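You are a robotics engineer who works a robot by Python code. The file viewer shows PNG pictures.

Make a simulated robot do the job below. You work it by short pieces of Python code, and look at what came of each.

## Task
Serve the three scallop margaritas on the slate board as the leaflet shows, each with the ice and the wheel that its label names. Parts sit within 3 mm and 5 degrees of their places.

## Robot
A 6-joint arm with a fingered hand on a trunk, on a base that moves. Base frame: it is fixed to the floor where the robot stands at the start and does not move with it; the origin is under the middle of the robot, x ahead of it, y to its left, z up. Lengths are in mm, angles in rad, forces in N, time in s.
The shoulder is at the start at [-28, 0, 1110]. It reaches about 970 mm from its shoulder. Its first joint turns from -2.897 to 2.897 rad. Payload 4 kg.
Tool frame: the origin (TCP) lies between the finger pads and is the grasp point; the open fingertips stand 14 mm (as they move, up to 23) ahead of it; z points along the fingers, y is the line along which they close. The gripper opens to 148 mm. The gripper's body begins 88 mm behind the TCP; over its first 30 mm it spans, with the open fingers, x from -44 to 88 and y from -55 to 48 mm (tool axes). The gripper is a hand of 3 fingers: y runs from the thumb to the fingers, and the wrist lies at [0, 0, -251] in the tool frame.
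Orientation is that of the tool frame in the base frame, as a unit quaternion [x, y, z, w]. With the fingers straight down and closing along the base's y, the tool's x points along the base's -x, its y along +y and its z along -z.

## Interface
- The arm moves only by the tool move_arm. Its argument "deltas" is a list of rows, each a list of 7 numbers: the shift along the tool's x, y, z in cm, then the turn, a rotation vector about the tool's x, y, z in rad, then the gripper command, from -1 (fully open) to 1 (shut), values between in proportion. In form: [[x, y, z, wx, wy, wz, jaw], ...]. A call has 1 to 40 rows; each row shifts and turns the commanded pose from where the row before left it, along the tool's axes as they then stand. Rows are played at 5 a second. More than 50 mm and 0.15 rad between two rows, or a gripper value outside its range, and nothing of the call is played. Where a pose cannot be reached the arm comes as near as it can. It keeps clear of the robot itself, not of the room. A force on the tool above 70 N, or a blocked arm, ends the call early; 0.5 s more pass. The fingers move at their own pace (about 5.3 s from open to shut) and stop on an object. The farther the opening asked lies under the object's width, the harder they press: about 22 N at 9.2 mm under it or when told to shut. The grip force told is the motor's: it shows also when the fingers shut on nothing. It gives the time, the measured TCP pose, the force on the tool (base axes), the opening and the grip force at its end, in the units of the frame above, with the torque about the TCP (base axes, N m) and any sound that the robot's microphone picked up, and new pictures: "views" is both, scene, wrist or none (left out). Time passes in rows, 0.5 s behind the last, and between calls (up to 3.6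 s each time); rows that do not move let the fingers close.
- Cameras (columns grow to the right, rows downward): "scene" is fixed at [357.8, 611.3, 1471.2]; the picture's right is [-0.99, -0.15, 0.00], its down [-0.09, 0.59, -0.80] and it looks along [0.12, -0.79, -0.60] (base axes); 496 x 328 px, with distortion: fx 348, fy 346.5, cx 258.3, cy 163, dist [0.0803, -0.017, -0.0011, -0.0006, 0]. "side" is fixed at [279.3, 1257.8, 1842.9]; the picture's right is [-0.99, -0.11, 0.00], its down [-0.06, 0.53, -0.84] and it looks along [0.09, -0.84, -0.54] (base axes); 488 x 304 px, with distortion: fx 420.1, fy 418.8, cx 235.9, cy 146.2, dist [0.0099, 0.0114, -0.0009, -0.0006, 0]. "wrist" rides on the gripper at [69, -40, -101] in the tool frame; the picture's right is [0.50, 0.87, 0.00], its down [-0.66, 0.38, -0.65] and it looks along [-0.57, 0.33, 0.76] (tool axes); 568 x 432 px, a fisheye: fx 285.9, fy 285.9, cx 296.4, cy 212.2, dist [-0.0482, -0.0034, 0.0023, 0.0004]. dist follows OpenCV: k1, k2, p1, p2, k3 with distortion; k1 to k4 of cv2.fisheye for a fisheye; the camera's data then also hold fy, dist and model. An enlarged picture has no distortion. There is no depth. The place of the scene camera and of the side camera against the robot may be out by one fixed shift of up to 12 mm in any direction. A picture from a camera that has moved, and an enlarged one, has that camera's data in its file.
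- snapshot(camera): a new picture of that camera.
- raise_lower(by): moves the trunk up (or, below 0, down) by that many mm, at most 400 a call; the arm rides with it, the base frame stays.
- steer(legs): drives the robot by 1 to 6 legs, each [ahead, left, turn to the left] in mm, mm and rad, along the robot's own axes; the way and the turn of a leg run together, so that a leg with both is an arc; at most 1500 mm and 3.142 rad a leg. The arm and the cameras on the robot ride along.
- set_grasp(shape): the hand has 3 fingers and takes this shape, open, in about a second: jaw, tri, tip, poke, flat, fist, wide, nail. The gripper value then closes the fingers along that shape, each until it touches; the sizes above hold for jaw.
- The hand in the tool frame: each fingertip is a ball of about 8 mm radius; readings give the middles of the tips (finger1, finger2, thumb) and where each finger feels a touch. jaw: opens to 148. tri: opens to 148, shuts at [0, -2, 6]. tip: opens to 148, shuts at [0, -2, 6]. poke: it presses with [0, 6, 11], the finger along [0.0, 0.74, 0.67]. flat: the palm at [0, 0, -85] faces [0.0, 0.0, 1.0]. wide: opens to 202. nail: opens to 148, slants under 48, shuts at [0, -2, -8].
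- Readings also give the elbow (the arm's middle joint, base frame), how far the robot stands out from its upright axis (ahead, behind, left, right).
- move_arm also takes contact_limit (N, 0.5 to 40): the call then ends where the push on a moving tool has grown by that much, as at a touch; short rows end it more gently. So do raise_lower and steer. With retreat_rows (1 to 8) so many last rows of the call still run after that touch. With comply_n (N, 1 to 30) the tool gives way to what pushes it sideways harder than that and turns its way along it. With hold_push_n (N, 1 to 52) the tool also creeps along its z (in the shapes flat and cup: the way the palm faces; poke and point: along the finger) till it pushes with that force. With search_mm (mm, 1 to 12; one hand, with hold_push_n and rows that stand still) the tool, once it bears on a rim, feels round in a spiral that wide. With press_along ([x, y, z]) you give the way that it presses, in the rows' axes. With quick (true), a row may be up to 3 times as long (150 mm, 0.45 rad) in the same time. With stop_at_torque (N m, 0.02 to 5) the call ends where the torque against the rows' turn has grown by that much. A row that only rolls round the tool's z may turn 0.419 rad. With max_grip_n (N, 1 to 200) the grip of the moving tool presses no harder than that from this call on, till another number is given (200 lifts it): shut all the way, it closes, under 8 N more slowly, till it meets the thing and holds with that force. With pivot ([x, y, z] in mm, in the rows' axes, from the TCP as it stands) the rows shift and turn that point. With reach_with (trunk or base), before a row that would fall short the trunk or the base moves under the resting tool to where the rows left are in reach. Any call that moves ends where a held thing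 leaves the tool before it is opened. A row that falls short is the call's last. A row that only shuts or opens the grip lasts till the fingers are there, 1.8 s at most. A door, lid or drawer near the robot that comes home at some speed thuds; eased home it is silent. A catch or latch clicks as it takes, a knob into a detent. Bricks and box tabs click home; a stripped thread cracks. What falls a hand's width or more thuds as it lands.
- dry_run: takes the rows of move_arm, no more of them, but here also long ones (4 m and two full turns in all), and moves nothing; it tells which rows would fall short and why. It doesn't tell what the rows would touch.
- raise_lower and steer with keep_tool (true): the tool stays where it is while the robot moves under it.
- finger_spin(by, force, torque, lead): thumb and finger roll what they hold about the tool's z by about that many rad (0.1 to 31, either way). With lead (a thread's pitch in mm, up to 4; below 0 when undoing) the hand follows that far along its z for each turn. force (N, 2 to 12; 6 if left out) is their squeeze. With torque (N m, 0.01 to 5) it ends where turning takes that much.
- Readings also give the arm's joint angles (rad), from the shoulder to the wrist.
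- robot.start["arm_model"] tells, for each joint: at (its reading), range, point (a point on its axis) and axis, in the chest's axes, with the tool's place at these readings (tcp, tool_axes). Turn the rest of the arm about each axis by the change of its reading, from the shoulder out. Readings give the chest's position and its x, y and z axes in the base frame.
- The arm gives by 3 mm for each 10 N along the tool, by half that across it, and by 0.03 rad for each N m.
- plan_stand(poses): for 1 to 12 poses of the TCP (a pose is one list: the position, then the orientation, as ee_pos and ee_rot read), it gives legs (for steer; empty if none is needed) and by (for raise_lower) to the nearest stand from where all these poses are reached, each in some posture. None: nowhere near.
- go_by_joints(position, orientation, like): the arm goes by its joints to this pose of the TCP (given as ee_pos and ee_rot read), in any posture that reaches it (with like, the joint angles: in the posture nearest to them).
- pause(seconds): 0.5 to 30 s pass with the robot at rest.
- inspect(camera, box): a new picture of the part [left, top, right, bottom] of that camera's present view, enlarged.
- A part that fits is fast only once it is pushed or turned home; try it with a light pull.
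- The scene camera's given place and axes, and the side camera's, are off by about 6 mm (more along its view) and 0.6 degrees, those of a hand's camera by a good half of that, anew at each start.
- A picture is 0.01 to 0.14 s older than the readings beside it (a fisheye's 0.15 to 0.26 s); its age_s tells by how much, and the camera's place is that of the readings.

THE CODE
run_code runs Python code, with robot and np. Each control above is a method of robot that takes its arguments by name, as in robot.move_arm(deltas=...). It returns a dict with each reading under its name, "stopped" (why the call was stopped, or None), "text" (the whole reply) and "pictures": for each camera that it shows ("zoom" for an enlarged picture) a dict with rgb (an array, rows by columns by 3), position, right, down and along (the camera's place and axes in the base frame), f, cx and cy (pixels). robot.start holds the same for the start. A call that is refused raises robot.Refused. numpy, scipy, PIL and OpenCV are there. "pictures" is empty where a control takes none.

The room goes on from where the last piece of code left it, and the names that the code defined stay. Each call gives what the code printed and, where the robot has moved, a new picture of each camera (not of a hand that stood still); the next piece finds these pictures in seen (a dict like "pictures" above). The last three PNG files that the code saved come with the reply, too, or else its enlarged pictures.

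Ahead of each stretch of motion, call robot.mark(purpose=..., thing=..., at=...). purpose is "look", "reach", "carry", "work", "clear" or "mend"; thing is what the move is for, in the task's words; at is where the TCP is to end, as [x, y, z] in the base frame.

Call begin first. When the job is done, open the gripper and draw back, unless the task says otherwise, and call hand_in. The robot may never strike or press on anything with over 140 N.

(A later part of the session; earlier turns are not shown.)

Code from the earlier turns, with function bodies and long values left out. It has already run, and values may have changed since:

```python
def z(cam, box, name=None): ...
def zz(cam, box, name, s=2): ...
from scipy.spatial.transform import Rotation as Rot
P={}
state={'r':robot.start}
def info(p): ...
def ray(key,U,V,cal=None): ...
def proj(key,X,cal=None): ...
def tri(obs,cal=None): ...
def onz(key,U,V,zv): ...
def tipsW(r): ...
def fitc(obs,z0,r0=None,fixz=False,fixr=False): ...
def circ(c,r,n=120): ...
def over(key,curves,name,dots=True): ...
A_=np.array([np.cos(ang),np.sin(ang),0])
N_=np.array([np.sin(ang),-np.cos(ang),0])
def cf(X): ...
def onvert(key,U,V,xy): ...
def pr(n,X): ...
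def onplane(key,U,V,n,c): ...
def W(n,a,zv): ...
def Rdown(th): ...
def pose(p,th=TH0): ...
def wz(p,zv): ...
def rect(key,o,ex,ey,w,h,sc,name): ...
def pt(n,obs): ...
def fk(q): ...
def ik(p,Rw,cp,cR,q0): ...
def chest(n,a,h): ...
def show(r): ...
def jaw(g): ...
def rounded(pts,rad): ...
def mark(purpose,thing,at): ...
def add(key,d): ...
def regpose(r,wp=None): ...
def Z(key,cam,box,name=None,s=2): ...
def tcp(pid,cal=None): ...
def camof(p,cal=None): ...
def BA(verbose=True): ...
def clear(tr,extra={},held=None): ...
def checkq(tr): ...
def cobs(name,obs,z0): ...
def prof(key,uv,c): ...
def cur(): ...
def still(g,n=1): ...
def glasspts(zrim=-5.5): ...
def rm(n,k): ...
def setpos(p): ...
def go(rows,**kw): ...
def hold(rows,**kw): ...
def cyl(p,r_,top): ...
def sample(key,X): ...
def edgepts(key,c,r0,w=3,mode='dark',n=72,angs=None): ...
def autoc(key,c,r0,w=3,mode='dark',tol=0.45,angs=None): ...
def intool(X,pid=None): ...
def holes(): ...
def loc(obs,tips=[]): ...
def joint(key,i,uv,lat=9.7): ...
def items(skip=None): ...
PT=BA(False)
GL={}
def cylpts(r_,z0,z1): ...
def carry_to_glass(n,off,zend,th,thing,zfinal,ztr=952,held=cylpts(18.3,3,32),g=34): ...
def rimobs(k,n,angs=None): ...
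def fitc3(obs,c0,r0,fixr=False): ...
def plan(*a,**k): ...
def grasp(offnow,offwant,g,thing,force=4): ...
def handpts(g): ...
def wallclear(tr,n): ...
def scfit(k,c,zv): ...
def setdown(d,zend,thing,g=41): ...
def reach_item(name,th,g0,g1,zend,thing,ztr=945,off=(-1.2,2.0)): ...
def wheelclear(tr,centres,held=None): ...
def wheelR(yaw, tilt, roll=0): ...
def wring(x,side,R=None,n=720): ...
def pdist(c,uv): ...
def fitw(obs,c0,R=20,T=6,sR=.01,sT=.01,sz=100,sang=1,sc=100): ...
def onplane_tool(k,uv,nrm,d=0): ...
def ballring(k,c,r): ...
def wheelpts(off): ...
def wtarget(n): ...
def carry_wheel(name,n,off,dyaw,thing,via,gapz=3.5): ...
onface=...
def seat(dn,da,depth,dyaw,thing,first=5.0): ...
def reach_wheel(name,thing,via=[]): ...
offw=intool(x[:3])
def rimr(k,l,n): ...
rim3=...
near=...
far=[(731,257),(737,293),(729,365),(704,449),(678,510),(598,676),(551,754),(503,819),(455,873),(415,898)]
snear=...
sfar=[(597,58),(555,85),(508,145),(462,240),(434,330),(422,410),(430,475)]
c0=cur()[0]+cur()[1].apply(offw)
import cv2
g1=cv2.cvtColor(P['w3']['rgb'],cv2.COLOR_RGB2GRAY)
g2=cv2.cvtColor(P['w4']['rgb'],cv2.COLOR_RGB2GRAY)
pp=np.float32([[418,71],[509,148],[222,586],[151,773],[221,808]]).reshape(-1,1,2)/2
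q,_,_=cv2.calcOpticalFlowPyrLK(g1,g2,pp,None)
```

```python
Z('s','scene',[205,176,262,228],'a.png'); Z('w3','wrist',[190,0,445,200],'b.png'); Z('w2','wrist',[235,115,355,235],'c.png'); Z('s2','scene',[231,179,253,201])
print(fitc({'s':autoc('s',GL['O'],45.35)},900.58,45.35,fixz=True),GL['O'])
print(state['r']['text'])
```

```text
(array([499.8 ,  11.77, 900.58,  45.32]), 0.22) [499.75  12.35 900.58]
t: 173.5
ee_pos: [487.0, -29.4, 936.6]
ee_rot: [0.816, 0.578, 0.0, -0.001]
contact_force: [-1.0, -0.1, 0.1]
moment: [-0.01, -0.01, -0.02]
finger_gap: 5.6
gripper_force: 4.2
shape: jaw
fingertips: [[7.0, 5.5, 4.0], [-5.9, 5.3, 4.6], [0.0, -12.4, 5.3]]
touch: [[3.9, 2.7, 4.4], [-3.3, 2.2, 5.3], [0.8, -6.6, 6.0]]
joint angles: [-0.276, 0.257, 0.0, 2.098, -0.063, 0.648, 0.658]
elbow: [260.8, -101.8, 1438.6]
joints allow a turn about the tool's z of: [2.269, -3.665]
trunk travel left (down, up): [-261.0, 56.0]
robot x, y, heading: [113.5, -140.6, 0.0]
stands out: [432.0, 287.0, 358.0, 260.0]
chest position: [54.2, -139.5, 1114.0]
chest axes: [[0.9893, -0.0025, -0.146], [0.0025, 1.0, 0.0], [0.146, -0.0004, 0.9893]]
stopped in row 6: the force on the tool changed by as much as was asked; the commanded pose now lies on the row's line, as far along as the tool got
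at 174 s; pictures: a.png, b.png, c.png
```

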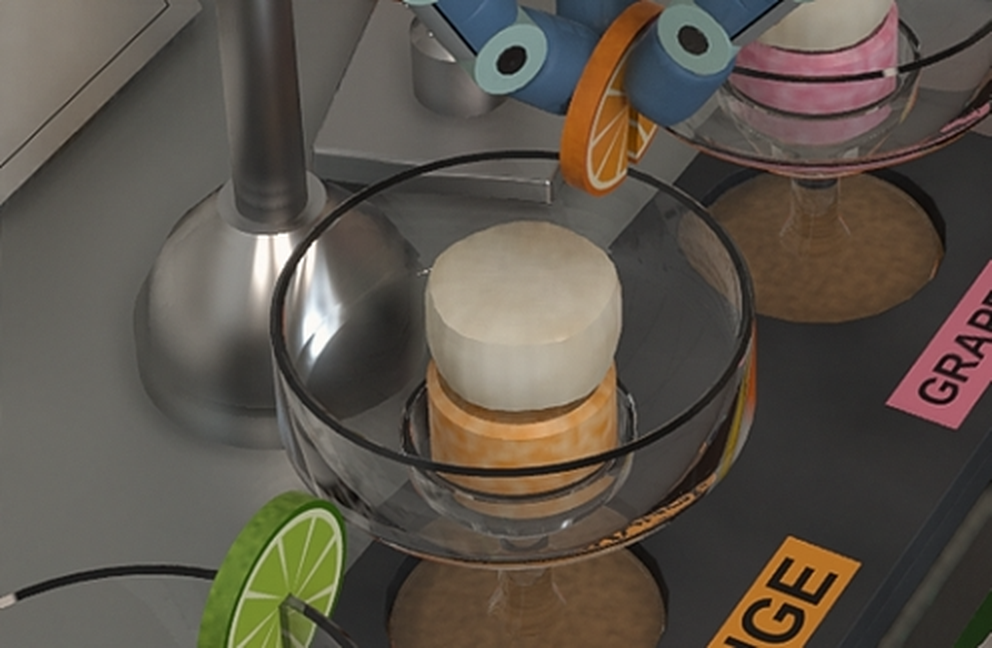

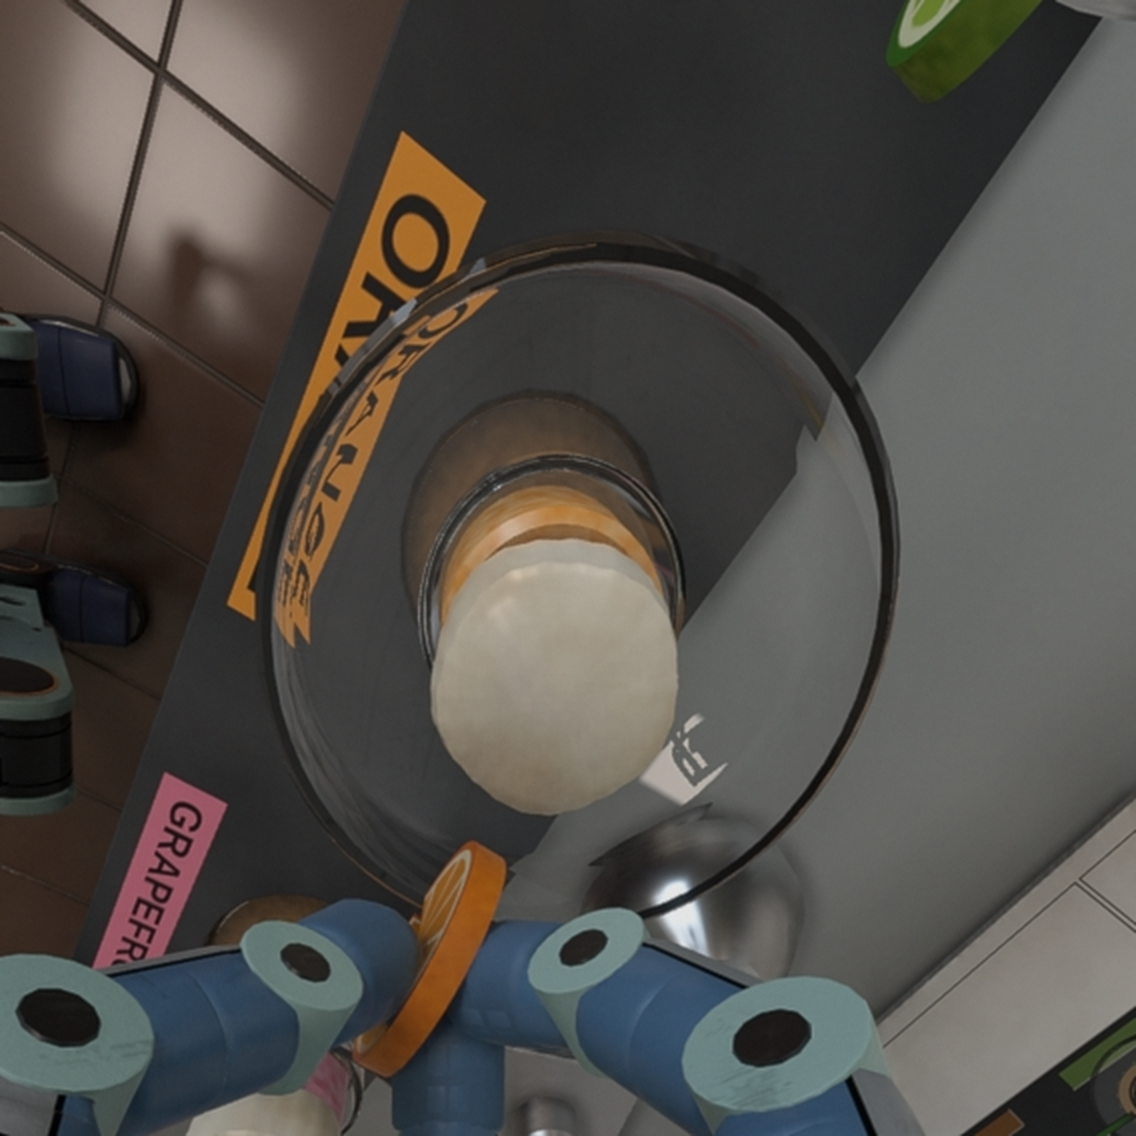

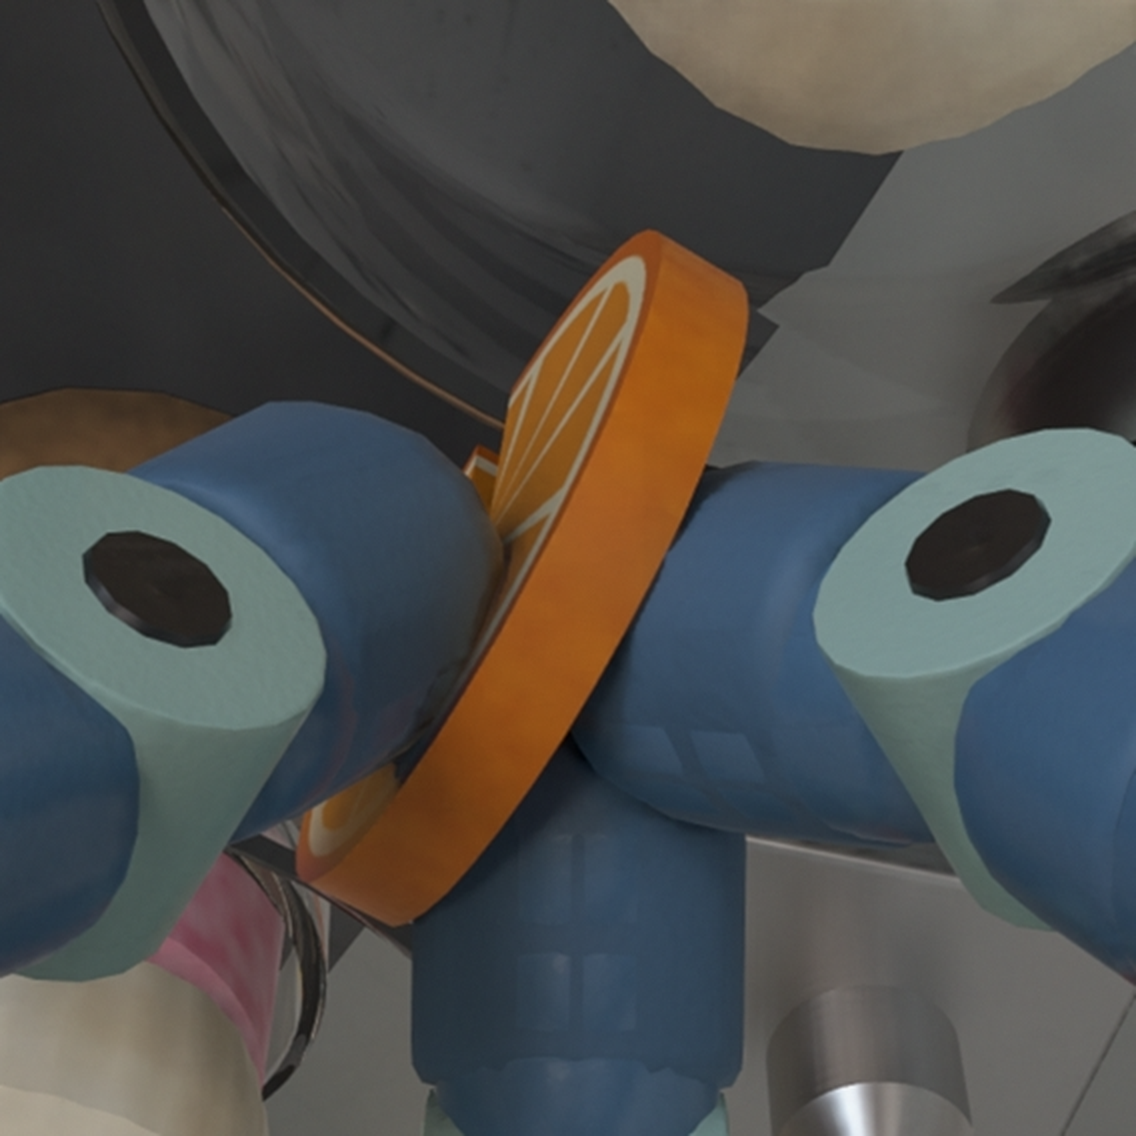

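```python
p_=cur()[0]; r=show(robot.pause(seconds=0.5)); setpos(p_)
Z('w3','wrist',[190,0,445,200],'a.png'); Z('w2','wrist',[235,115,355,235],'b.png'); Z('s2','scene',[231,175,253,197],'c.png'); Z('s','scene',[205,176,262,228])
print(fitc({'s':autoc('s',GL['O'],45.35)},900.58,45.35,fixz=True),GL['O'])
```

```text
t 174.0 stopped None | pos [487.1, -29.4, 936.7] cf [469.05 134.64 936.7 ] yaw-TH0 0.09 tilt [-0.07  0.09]
  F [-0.6, -0.2, 0.4] M [0.0, -0.02, 0.01] gap 5.6 grip 4.1 tips [[7.0, 5.5, 4.0], [-5.9, 5.3, 4.6], [0.0, -12.4, 5.3]]
  q [-0.276, 0.257, 0.0, 2.098, -0.063, 0.648, 0.658] {'mean force': [0.0, 0.39, 0.1], 'touch': [[4.2, 2.1, 4.8], [-2.6, 2.3, 5.6], [0.7, -6.2, 6.4]]}
(array([499.81,  11.77, 900.58,  45.32]), 0.22) [499.75  12.35 900.58]
at 174 s; pictures: scene, wrist, side, a.png, b.png, c.png
```

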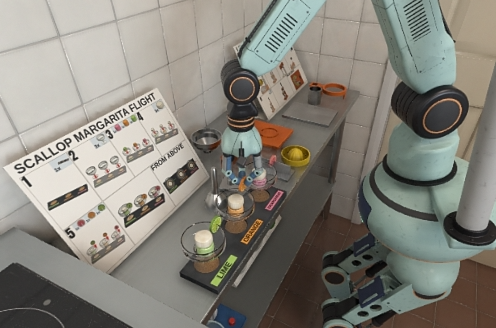

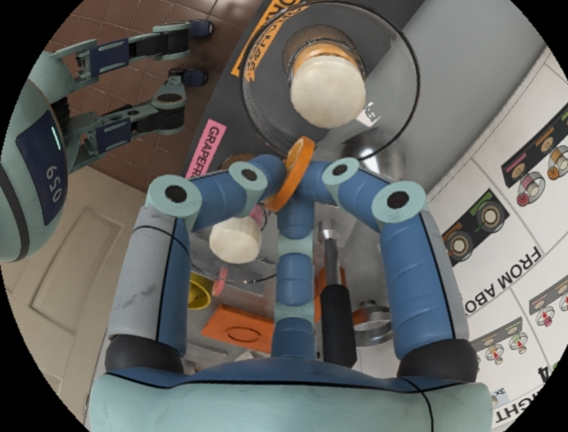

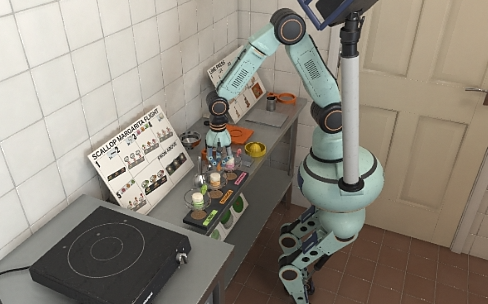

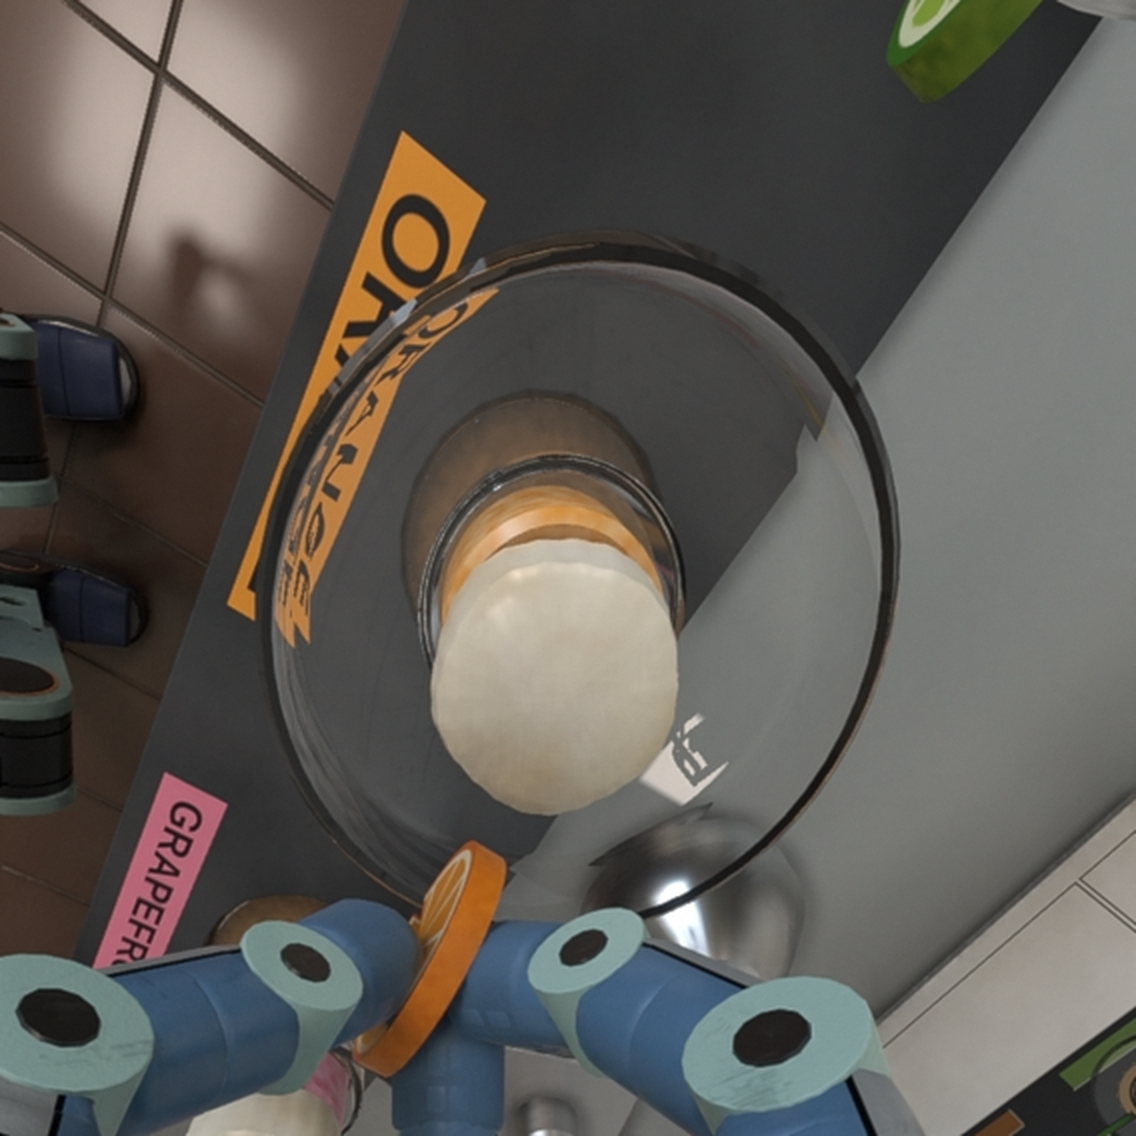

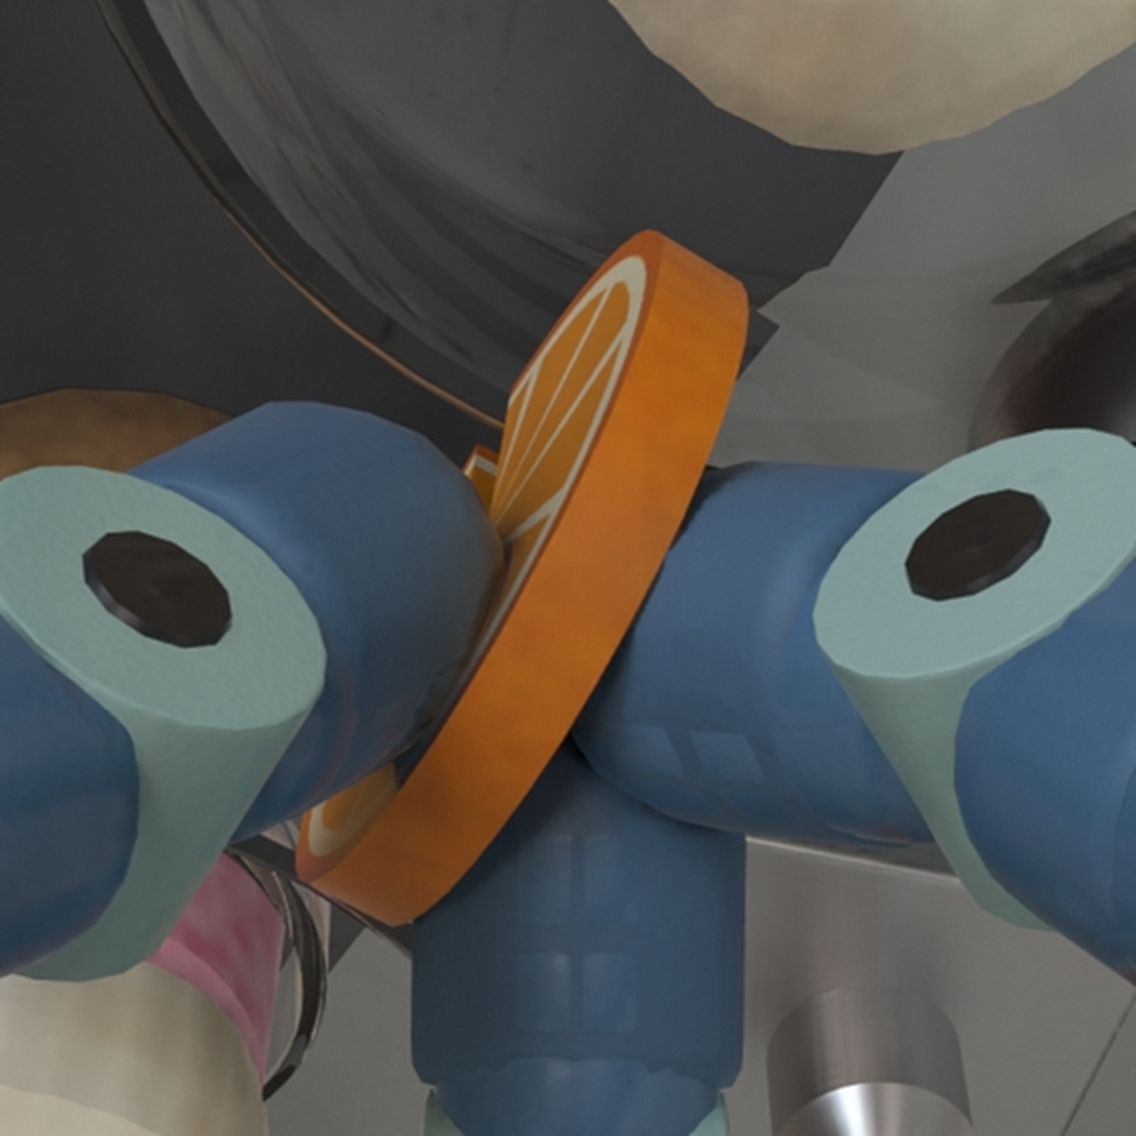

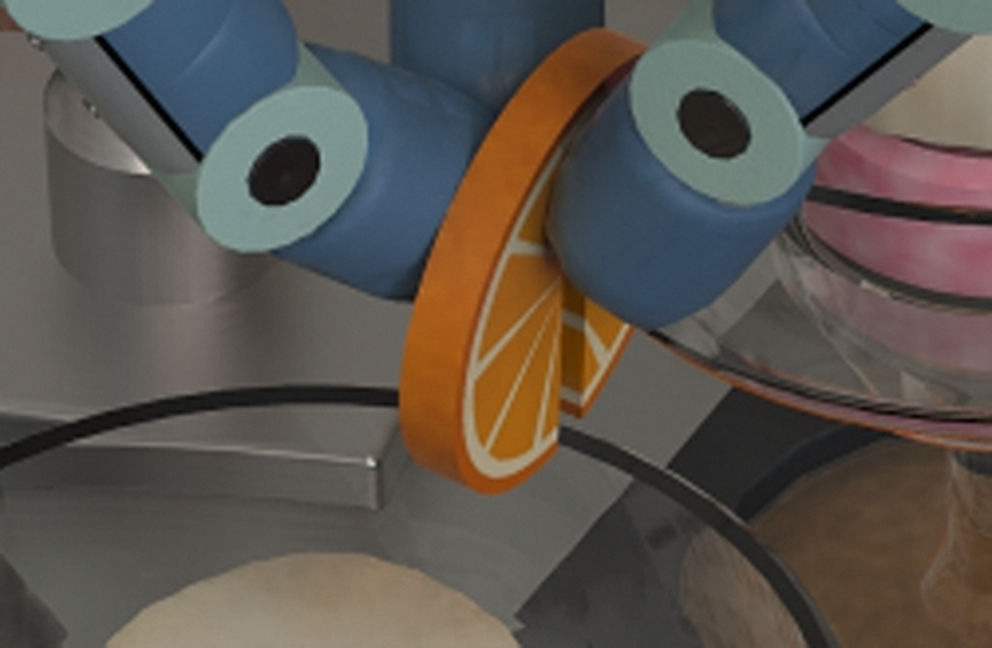

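```python
loc([('w3','O3',(402,131)),('w3','O4',(487,201)),('w3','O2',(228,604)),('w3','G3',(164,772)),('w3','G4',(228,803))]); print(cf(cur()[0]))
rim3=[(620,252),(740,282),(820,354),(872,444),(890,545),(880,645),(847,742),(793,820),(722,877),(645,914),(395,885),(330,822),(281,725),(266,620),(280,520)]
cr=fitc({'w3':rim3},900.58,45.25,fixz=True); print(cr,cf(cr[0][:3]),fitc({'w3':rim3},900.58,45.25,fixr=True),GL['O'],cf(GL['O']))
print(fitc3({'w3':rim3,'s':autoc('s',GL['O'],45.35)},GL['O'],45.3))
GL['Oold']=GL['O'].copy(); GL['O']=wz(cr[0][:3],900.58)
print('in',rimr('w2',[(135,0),(237,165),(313,255),(390,320),(455,370),(505,398)],'O'),'out',rimr('w2',[(100,0),(222,205),(280,272),(345,327),(415,377),(497,425)],'O'))
print('scene',rimr('s2',[(10,442),(10,464),(200,392),(200,410),(390,388),(390,406),(580,430),(573,448),(690,485),(680,501)],'O'))
near=[(651,230),(662,242),(661,285),(643,362),(616,441),(587,508),(553,576),(514,647),(471,716),(428,781),(380,842),(338,877),(309,884),(297,862),(511,395),(555,323),(610,258)]
far=[(744,290),(748,325),(738,385),(712,465),(683,530),(600,692),(550,772),(500,840),(448,896),(408,923)]
snear=[(638,56),(598,84),(550,142),(504,227),(474,310),(460,395),(466,466),(492,494),(526,482),(558,452),(582,417),(612,370),(635,326)]
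sfar=[(588,29),(543,56),(494,115),(444,210),(413,300),(399,380),(405,445)]
c0=cur()[0]+cur()[1].apply([-1,-2,15.5])
for o in ([('w2',-1,near),('w2',1,far)],[('w2',-1,near),('w2',1,far),('s2',-1,snear),('s2',1,sfar)]):
    x=fitw(o,c0,R=19.9,T=5.38)
    M=wheelR(x[3],x[4])
    for k,uv in [('w2',(511,395)),('w2',(477,446)),('w2',(492,505)),('s2',(558,452)),('s2',(582,417)),('s2',(563,285)),('s2',(586,300))]:
        q=onface(k,uv,x); print('   ',k,q,cf(x[:3]+M@q))
x=fitw([('s2',-1,snear),('s2',1,sfar)],x[:3],R=19.9,T=5.38,sz=.01)
print('target',cf(wtarget('O')))
scw=[(432,690),(443,640),(470,598),(520,568),(570,560),(620,574),(660,615),(677,670),(668,735),(630,785),(580,808),(535,813),(480,790),(445,745)]
scs=[(427,280),(440,255),(470,232),(520,221),(565,226),(600,247),(619,280),(610,308),(585,330),(540,343),(490,341),(452,326),(432,303)]
print(fitc3({'w3':scw,'s':scs},[499,10,903.6],18), fitc({'w3':scw},903.6,18,fixz=True), fitc({'s':scs},903.6,18,fixz=True))
Z('wi','wrist',[275,30,385,140],'a.png'); Z('si','scene',[222,190,248,220],'b.png')
```

```text
loc [488.24 -31.02 935.71] d [ 1.14 -1.62 -0.99] [-0.01 -0.02  0.  ] res [ 0.23  0.38 -0.22 -0.41 -0.03  1.29  0.7  -0.33 -0.51 -0.59]
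[470.66 133.49 935.71]
(array([500.27,  11.32, 900.58,  45.39]), 0.21) [467.89 177.42 900.58] (array([500.19,  11.43, 901.01,  45.25]), 0.21) [499.75  12.35 900.58] [467.06 178.22 900.58]
(array([499.95,  11.45, 900.29,  45.33]), array([-0.22,  0.06]), 0.26)
in [44.99, 44.71, 44.77, 44.59, 44.82, 44.76] out [46.8, 46.92, 46.99, 46.76, 46.64, 46.62]
scene [45.85, 43.36, 45.99, 43.65, 46.1, 43.78, 46.32, 44.04, 46.4, 44.39]
wheel cf [469.22 131.69 918.31] yaw,tilt [-0.32 -3.89] R,T [19.9   5.37] rms 2.43 sd [0.14 0.33 0.58] [0.36 0.23] tool [-1.82 -1.42 17.39]
    w2 [  1.18  -2.68 -17.89] [467.77 132.88 900.28]
    w2 [ -3.12  -2.68 -18.23] [467.77 128.58 899.94]
    w2 [ 1.32 -2.68 -4.1 ] [466.83 133.03 914.04]
    s2 [  0.14  -2.68 -20.23] [467.92 131.84 897.95]
    s2 [ -3.87  -2.68 -19.32] [467.84 127.82 898.86]
    s2 [ 0.74 -2.68 -0.93] [466.61 132.44 917.2 ]
    s2 [-3.5  -2.68 -5.79] [466.92 128.2  912.36]
wheel cf [469.43 131.23 917.57] yaw,tilt [-0.18 -4.1 ] R,T [19.9   5.37] rms 2.29 sd [0.12 0.27 0.36] [0.36 0.21] tool [-2.28 -1.21 18.14]
    w2 [  1.05  -2.68 -18.33] [468.06 132.29 899.09]
    w2 [ -3.32  -2.68 -18.75] [468.08 127.92 898.68]
    w2 [ 1.34 -2.68 -4.16] [467.05 132.58 913.23]
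    s2 [  0.18  -2.68 -19.89] [468.17 131.41 897.53]
    s2 [ -3.86  -2.68 -19.  ] [468.1  127.38 898.42]
    s2 [ 0.91 -2.68 -0.45] [466.78 132.15 916.93]
    s2 [-3.38 -2.68 -5.36] [467.12 127.86 912.03]
wheel cf [469.21 130.75 917.57] yaw,tilt [ 0.35 -4.93] R,T [19.9   5.38] rms 0.55 sd [0.12 0.27 0.01] [0.56 0.34] tool [-2.76 -1.43 18.14]
target [467.89 132.22 898.4 ]
(array([498.36,   7.56, 903.46,  18.27]), array([-1.72, -1.55]), 0.2) (array([498.38,   7.67, 903.6 ,  18.18]), 0.27) (array([498.35,   7.72, 903.6 ,  18.13]), 0.31)
at 174 s; pictures: a.png, b.png
```

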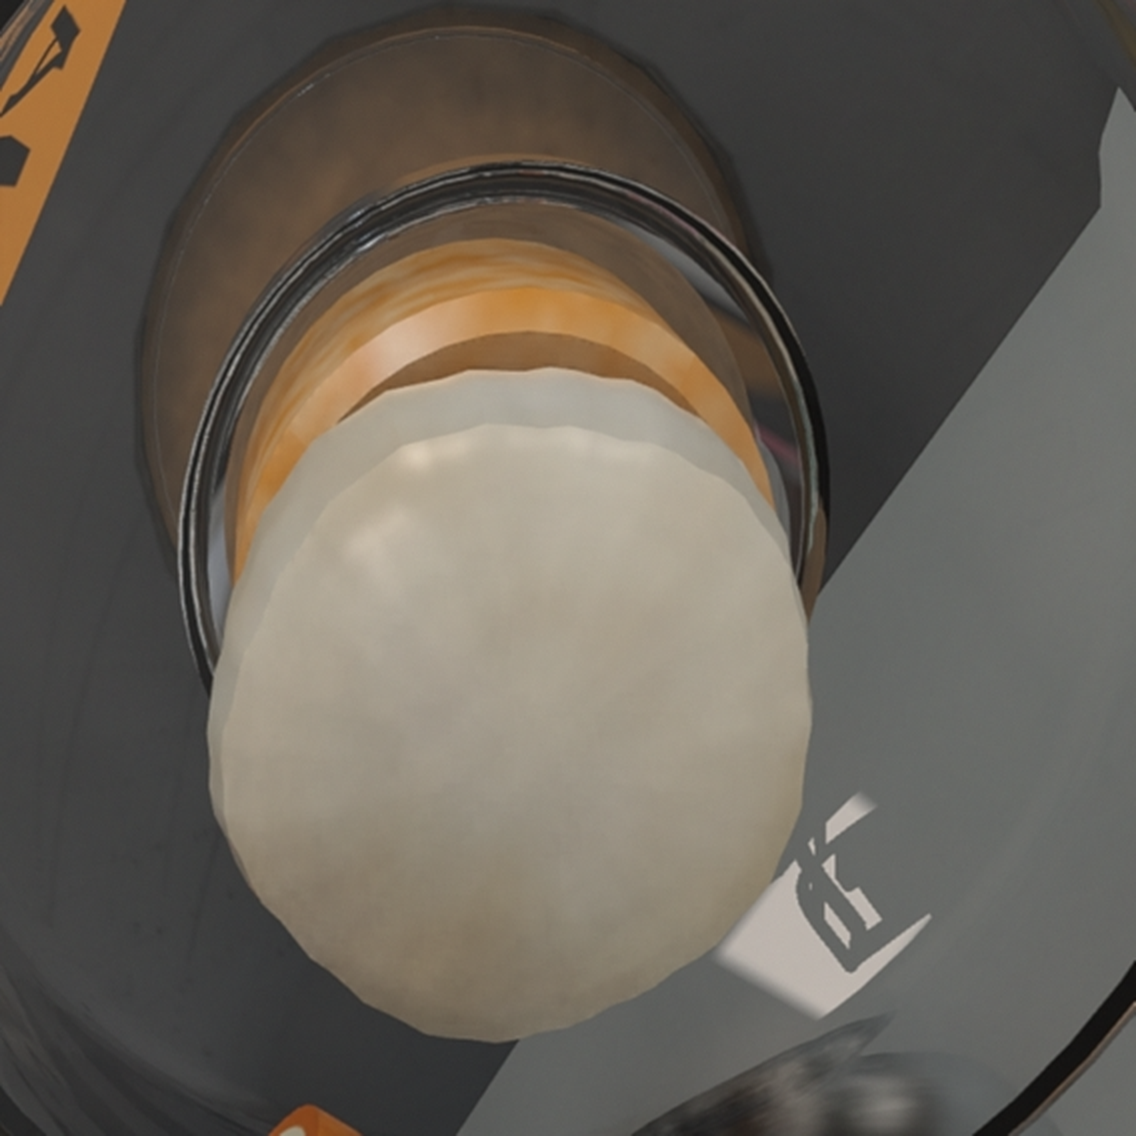

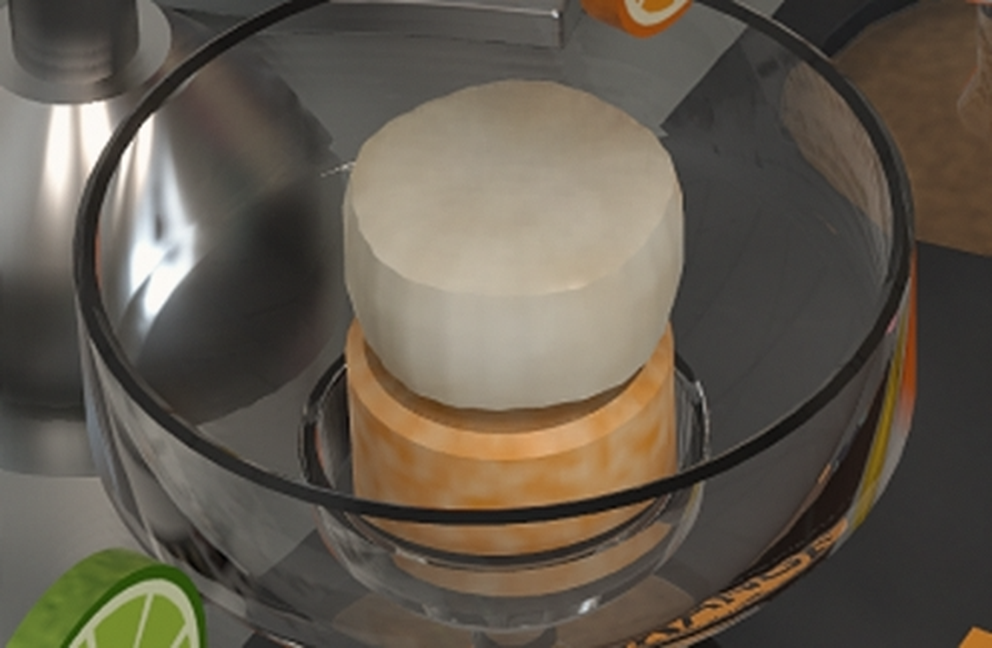

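```python
ice_w=[(250,545),(300,430),(370,342),(445,300),(520,288),(600,300),(670,345),(730,420),(772,505)]
ice_s=[(347,345),(356,385),(390,422),(445,452),(510,462),(575,452),(630,424),(665,385),(674,345)]
print('ice',fitc({'wi':ice_w},884.3,18.2,fixz=True),fitc({'si':ice_s},884.3,18.2,fixz=True),fitc3({'wi':ice_w,'si':ice_s},[499,9,884],18.2))
GL['O']=np.array([499.9,11.7,900.58])
def steps(offsets,g=0,R1=None):
    """rows through the given cumulative (n,a,z) offsets"""
    p0,R0=cur(); rv=np.zeros(3) if R1 is None else (R0.inv()*R1).as_rotvec(); rows=[];tr=[];pp,Rp=p0,R0
    for i,(dn,da,dz) in enumerate(offsets):
        p=p0+dn*N_+da*A_+[0,0,dz]; Rn=R0*Rot.from_rotvec(rv*(i+1)/len(offsets))
        rows.append([float(v) for v in np.r_[Rp.inv().apply(p-pp)/10,(Rp.inv()*Rn).as_rotvec(),jaw(g)]]); tr.append((p,Rn,g)); pp,Rp=p,Rn
    state['traj']=tr; return rows
rows=steps([(-0.3,0.9,0),(-1.2,1.25,0)])
mark('mend','orange wheel',state['traj'][-1][0]); r=go(rows+still(0,1))
Z('w2','wrist',[235,115,355,235],'b.png'); Z('s2','scene',[231,175,253,197],'c.png'); Z('s','scene',[205,176,262,228]); Z('w6','wrist',[262,135,312,185],'a.png')
print(fitc({'s':autoc('s',GL['O'],45.35)},900.58,45.35,fixz=True),GL['O'])
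```

```text
ice (array([498.7 ,  12.02, 884.3 ,  17.45]), 0.23) (array([497.75,  13.24, 884.3 ,  18.29]), 0.23) (array([498.93,  10.85, 882.48,  18.2 ]), array([-5.12,  1.85]), 0.29)
t 174.7 stopped None | pos [487.3, -27.5, 936.6] cf [468.6 136.5 936.6] yaw-TH0 0.09 tilt [-0.07  0.09]
  F [0.8, -0.3, -0.1] M [-0.02, 0.01, 0.04] gap 5.6 grip 4.1 tips [[7.0, 5.5, 4.0], [-5.9, 5.3, 4.6], [0.0, -12.4, 5.3]]
  q [-0.279, 0.257, 0.0, 2.098, -0.065, 0.648, 0.663] {'touch': [[3.9, 1.8, 5.0], [-3.2, 2.7, 5.1], [0.4, -5.4, 6.1]], "joints allow a turn about the tool's z of": [2.269, -3.665]}
  reading - aim [-0.22  1.94  0.89]
(array([499.79,  11.79, 900.58,  45.34]), 0.22) [499.9   11.7  900.58]
at 175 s; pictures: scene, wrist, side, b.png, c.png, a.png
```

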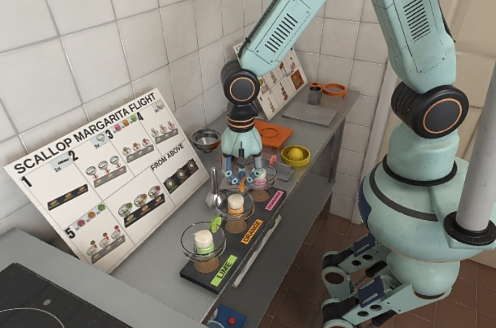

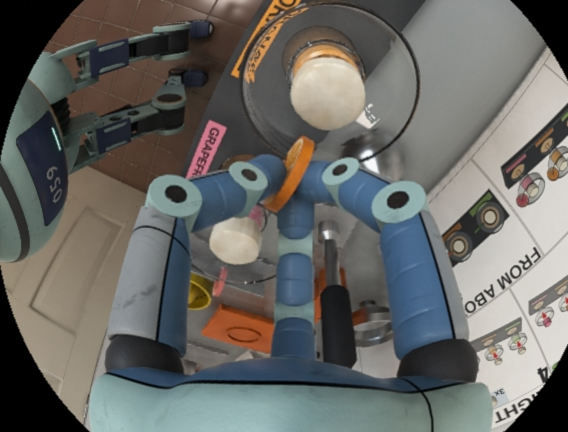

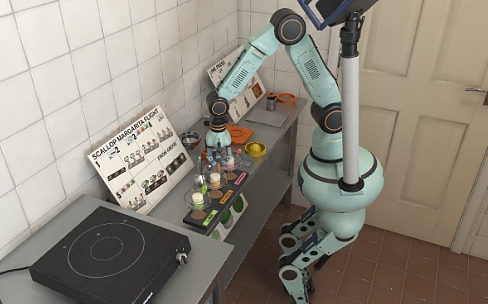

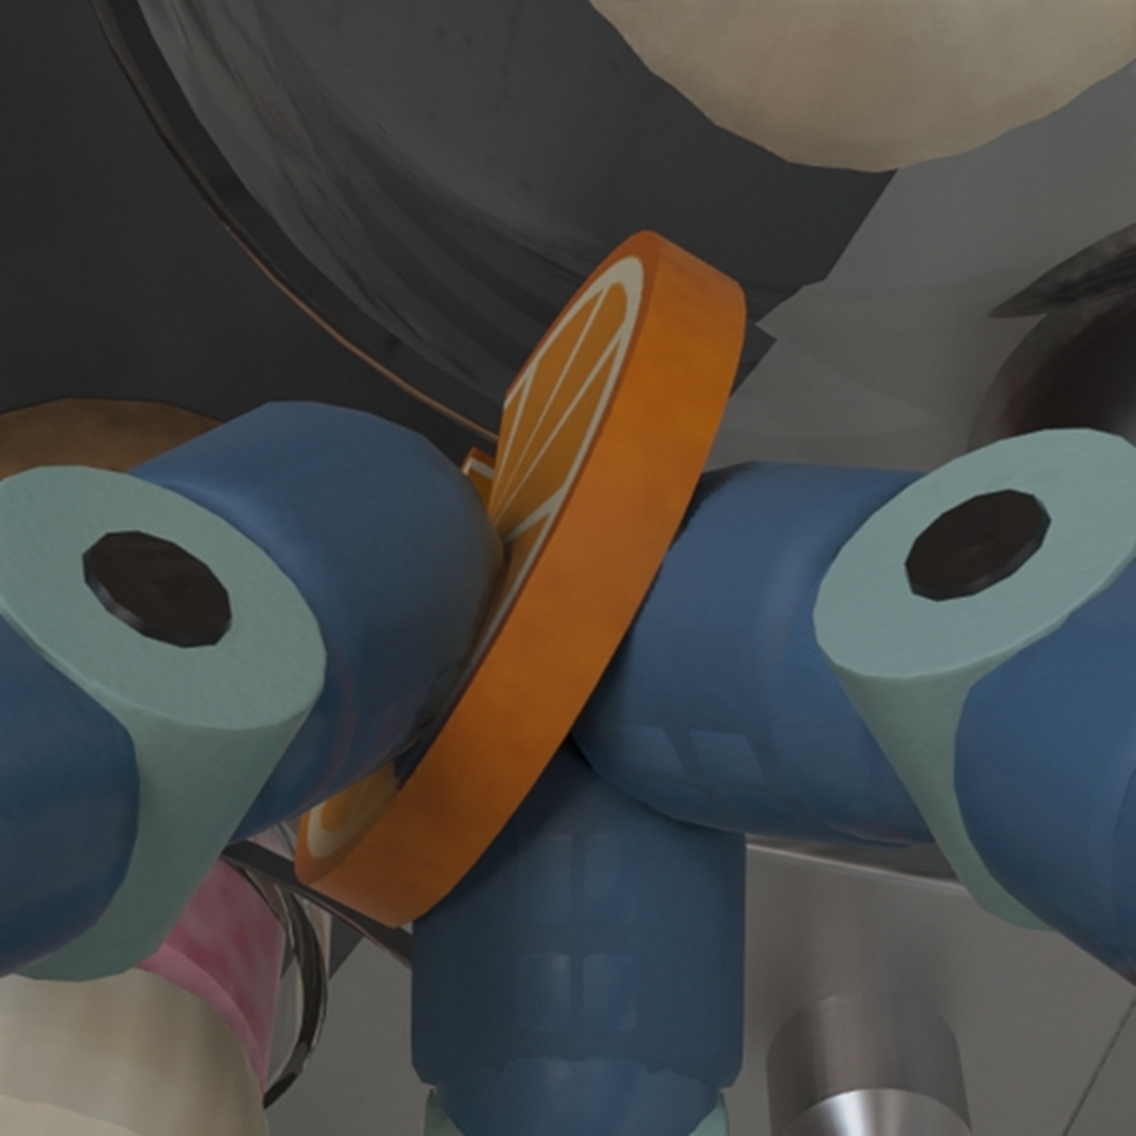

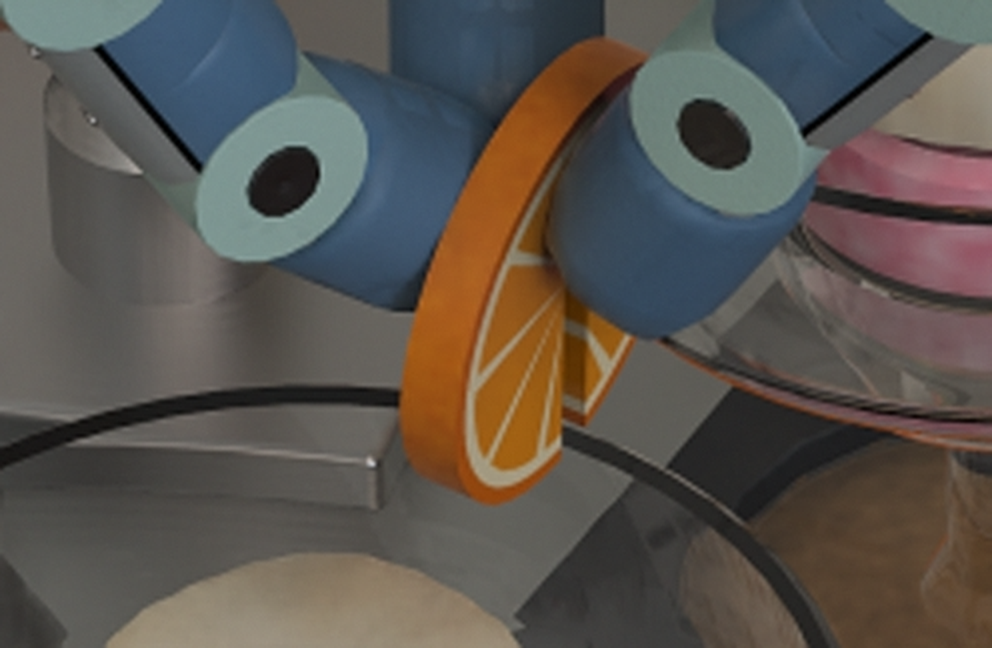

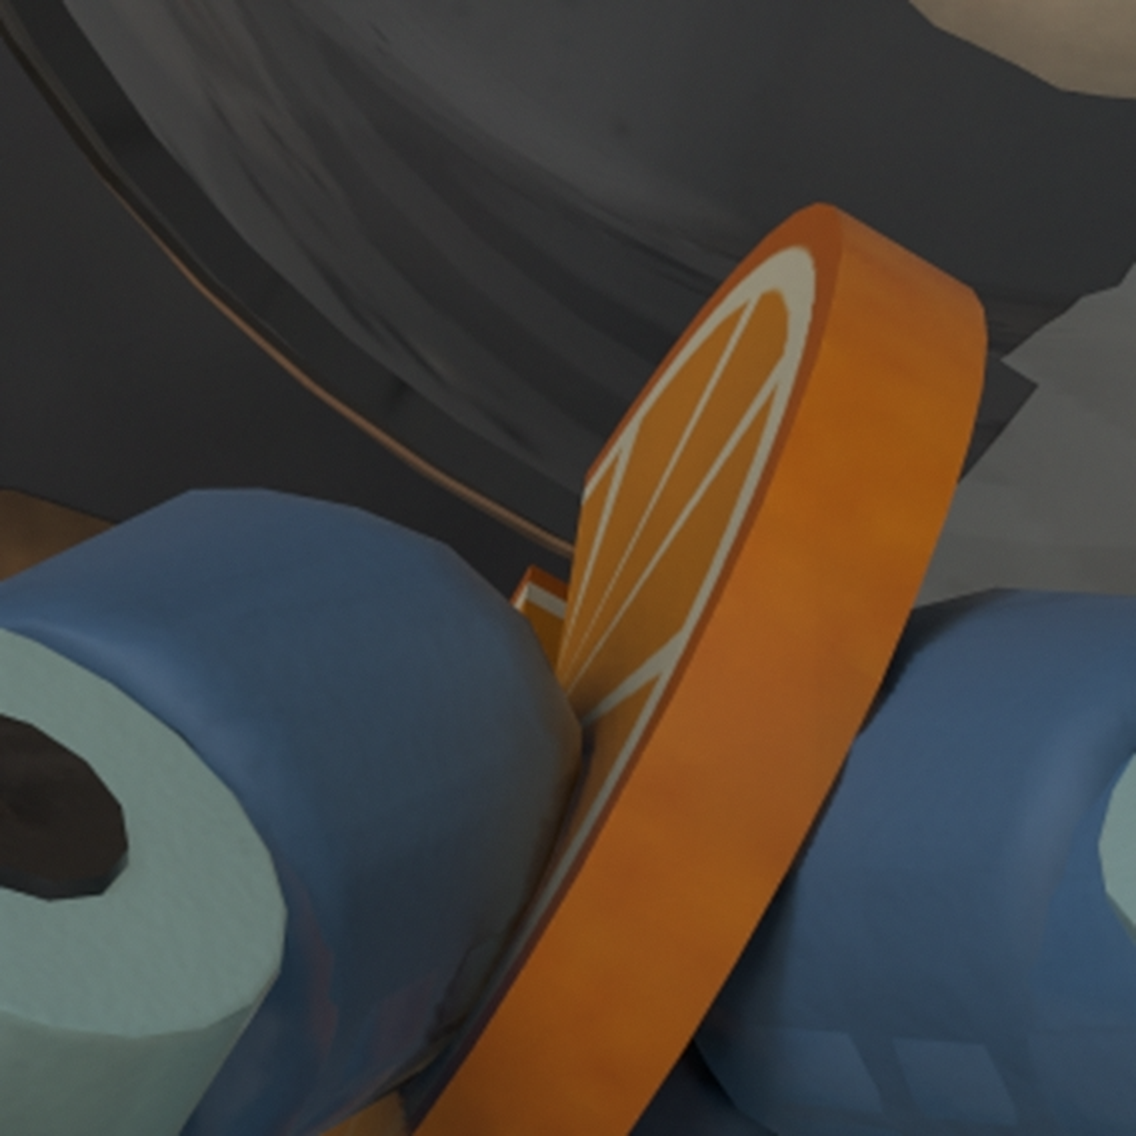

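```python
zs=np.cumsum([0.7,0.7,0.8,1.0,1.5,2.5,3.2,3.2,2.8,1.8,1.0,0.6])
rows=steps([(-0.8*min(1,zv/10),0.15*min(1,zv/2),-zv) for zv in zs])
mark('carry','orange wheel',state['traj'][-1][0]); r=go(rows+still(0,2),contact_limit=1.3)
Z('w2','wrist',[235,115,355,235],'c.png'); Z('w3','wrist',[190,0,445,200],'a.png'); Z('s2','scene',[231,179,253,201],'b.png'); Z('s','scene',[205,176,262,228])
print(fitc({'s':autoc('s',GL['O'],45.35)},900.58,45.35,fixz=True),GL['O'])
```

```text
t 177.7 stopped stopped in row 13: the force on the tool changed by as much as was asked; the commanded pose now lies on the row's line, as far along as the tool got | pos [486.1, -27.4, 917.5] cf [467.44 136.19 917.5 ] yaw-TH0 0.09 tilt [-0.07  0.09]
  F [0.1, -0.4, 0.3] M [0.02, 0.01, -0.02] gap 5.6 grip 4.0 tips [[5.5, 4.9, 4.8], [-5.9, 5.3, 4.6], [0.0, -12.4, 5.3]]
  q [-0.279, 0.295, 0.0, 2.11, -0.068, 0.595, 0.668] {'touch': [[4.3, 2.7, 4.6], [-3.2, 2.2, 5.6], [0.9, -7.7, 7.3]], "joints allow a turn about the tool's z of": [2.269, -3.665], 'stopped in row 13': "the force on the tool changed by as much as was asked; the commanded pose now lies on the row's line, as far along as the tool got"}
  reading - aim [-0.72  1.63  0.  ]
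(array([500.39,  12.74, 900.58,  45.29]), 0.21) [499.9   11.7  900.58]
at 178 s; pictures: scene, wrist, side, c.png, a.png, b.png
```

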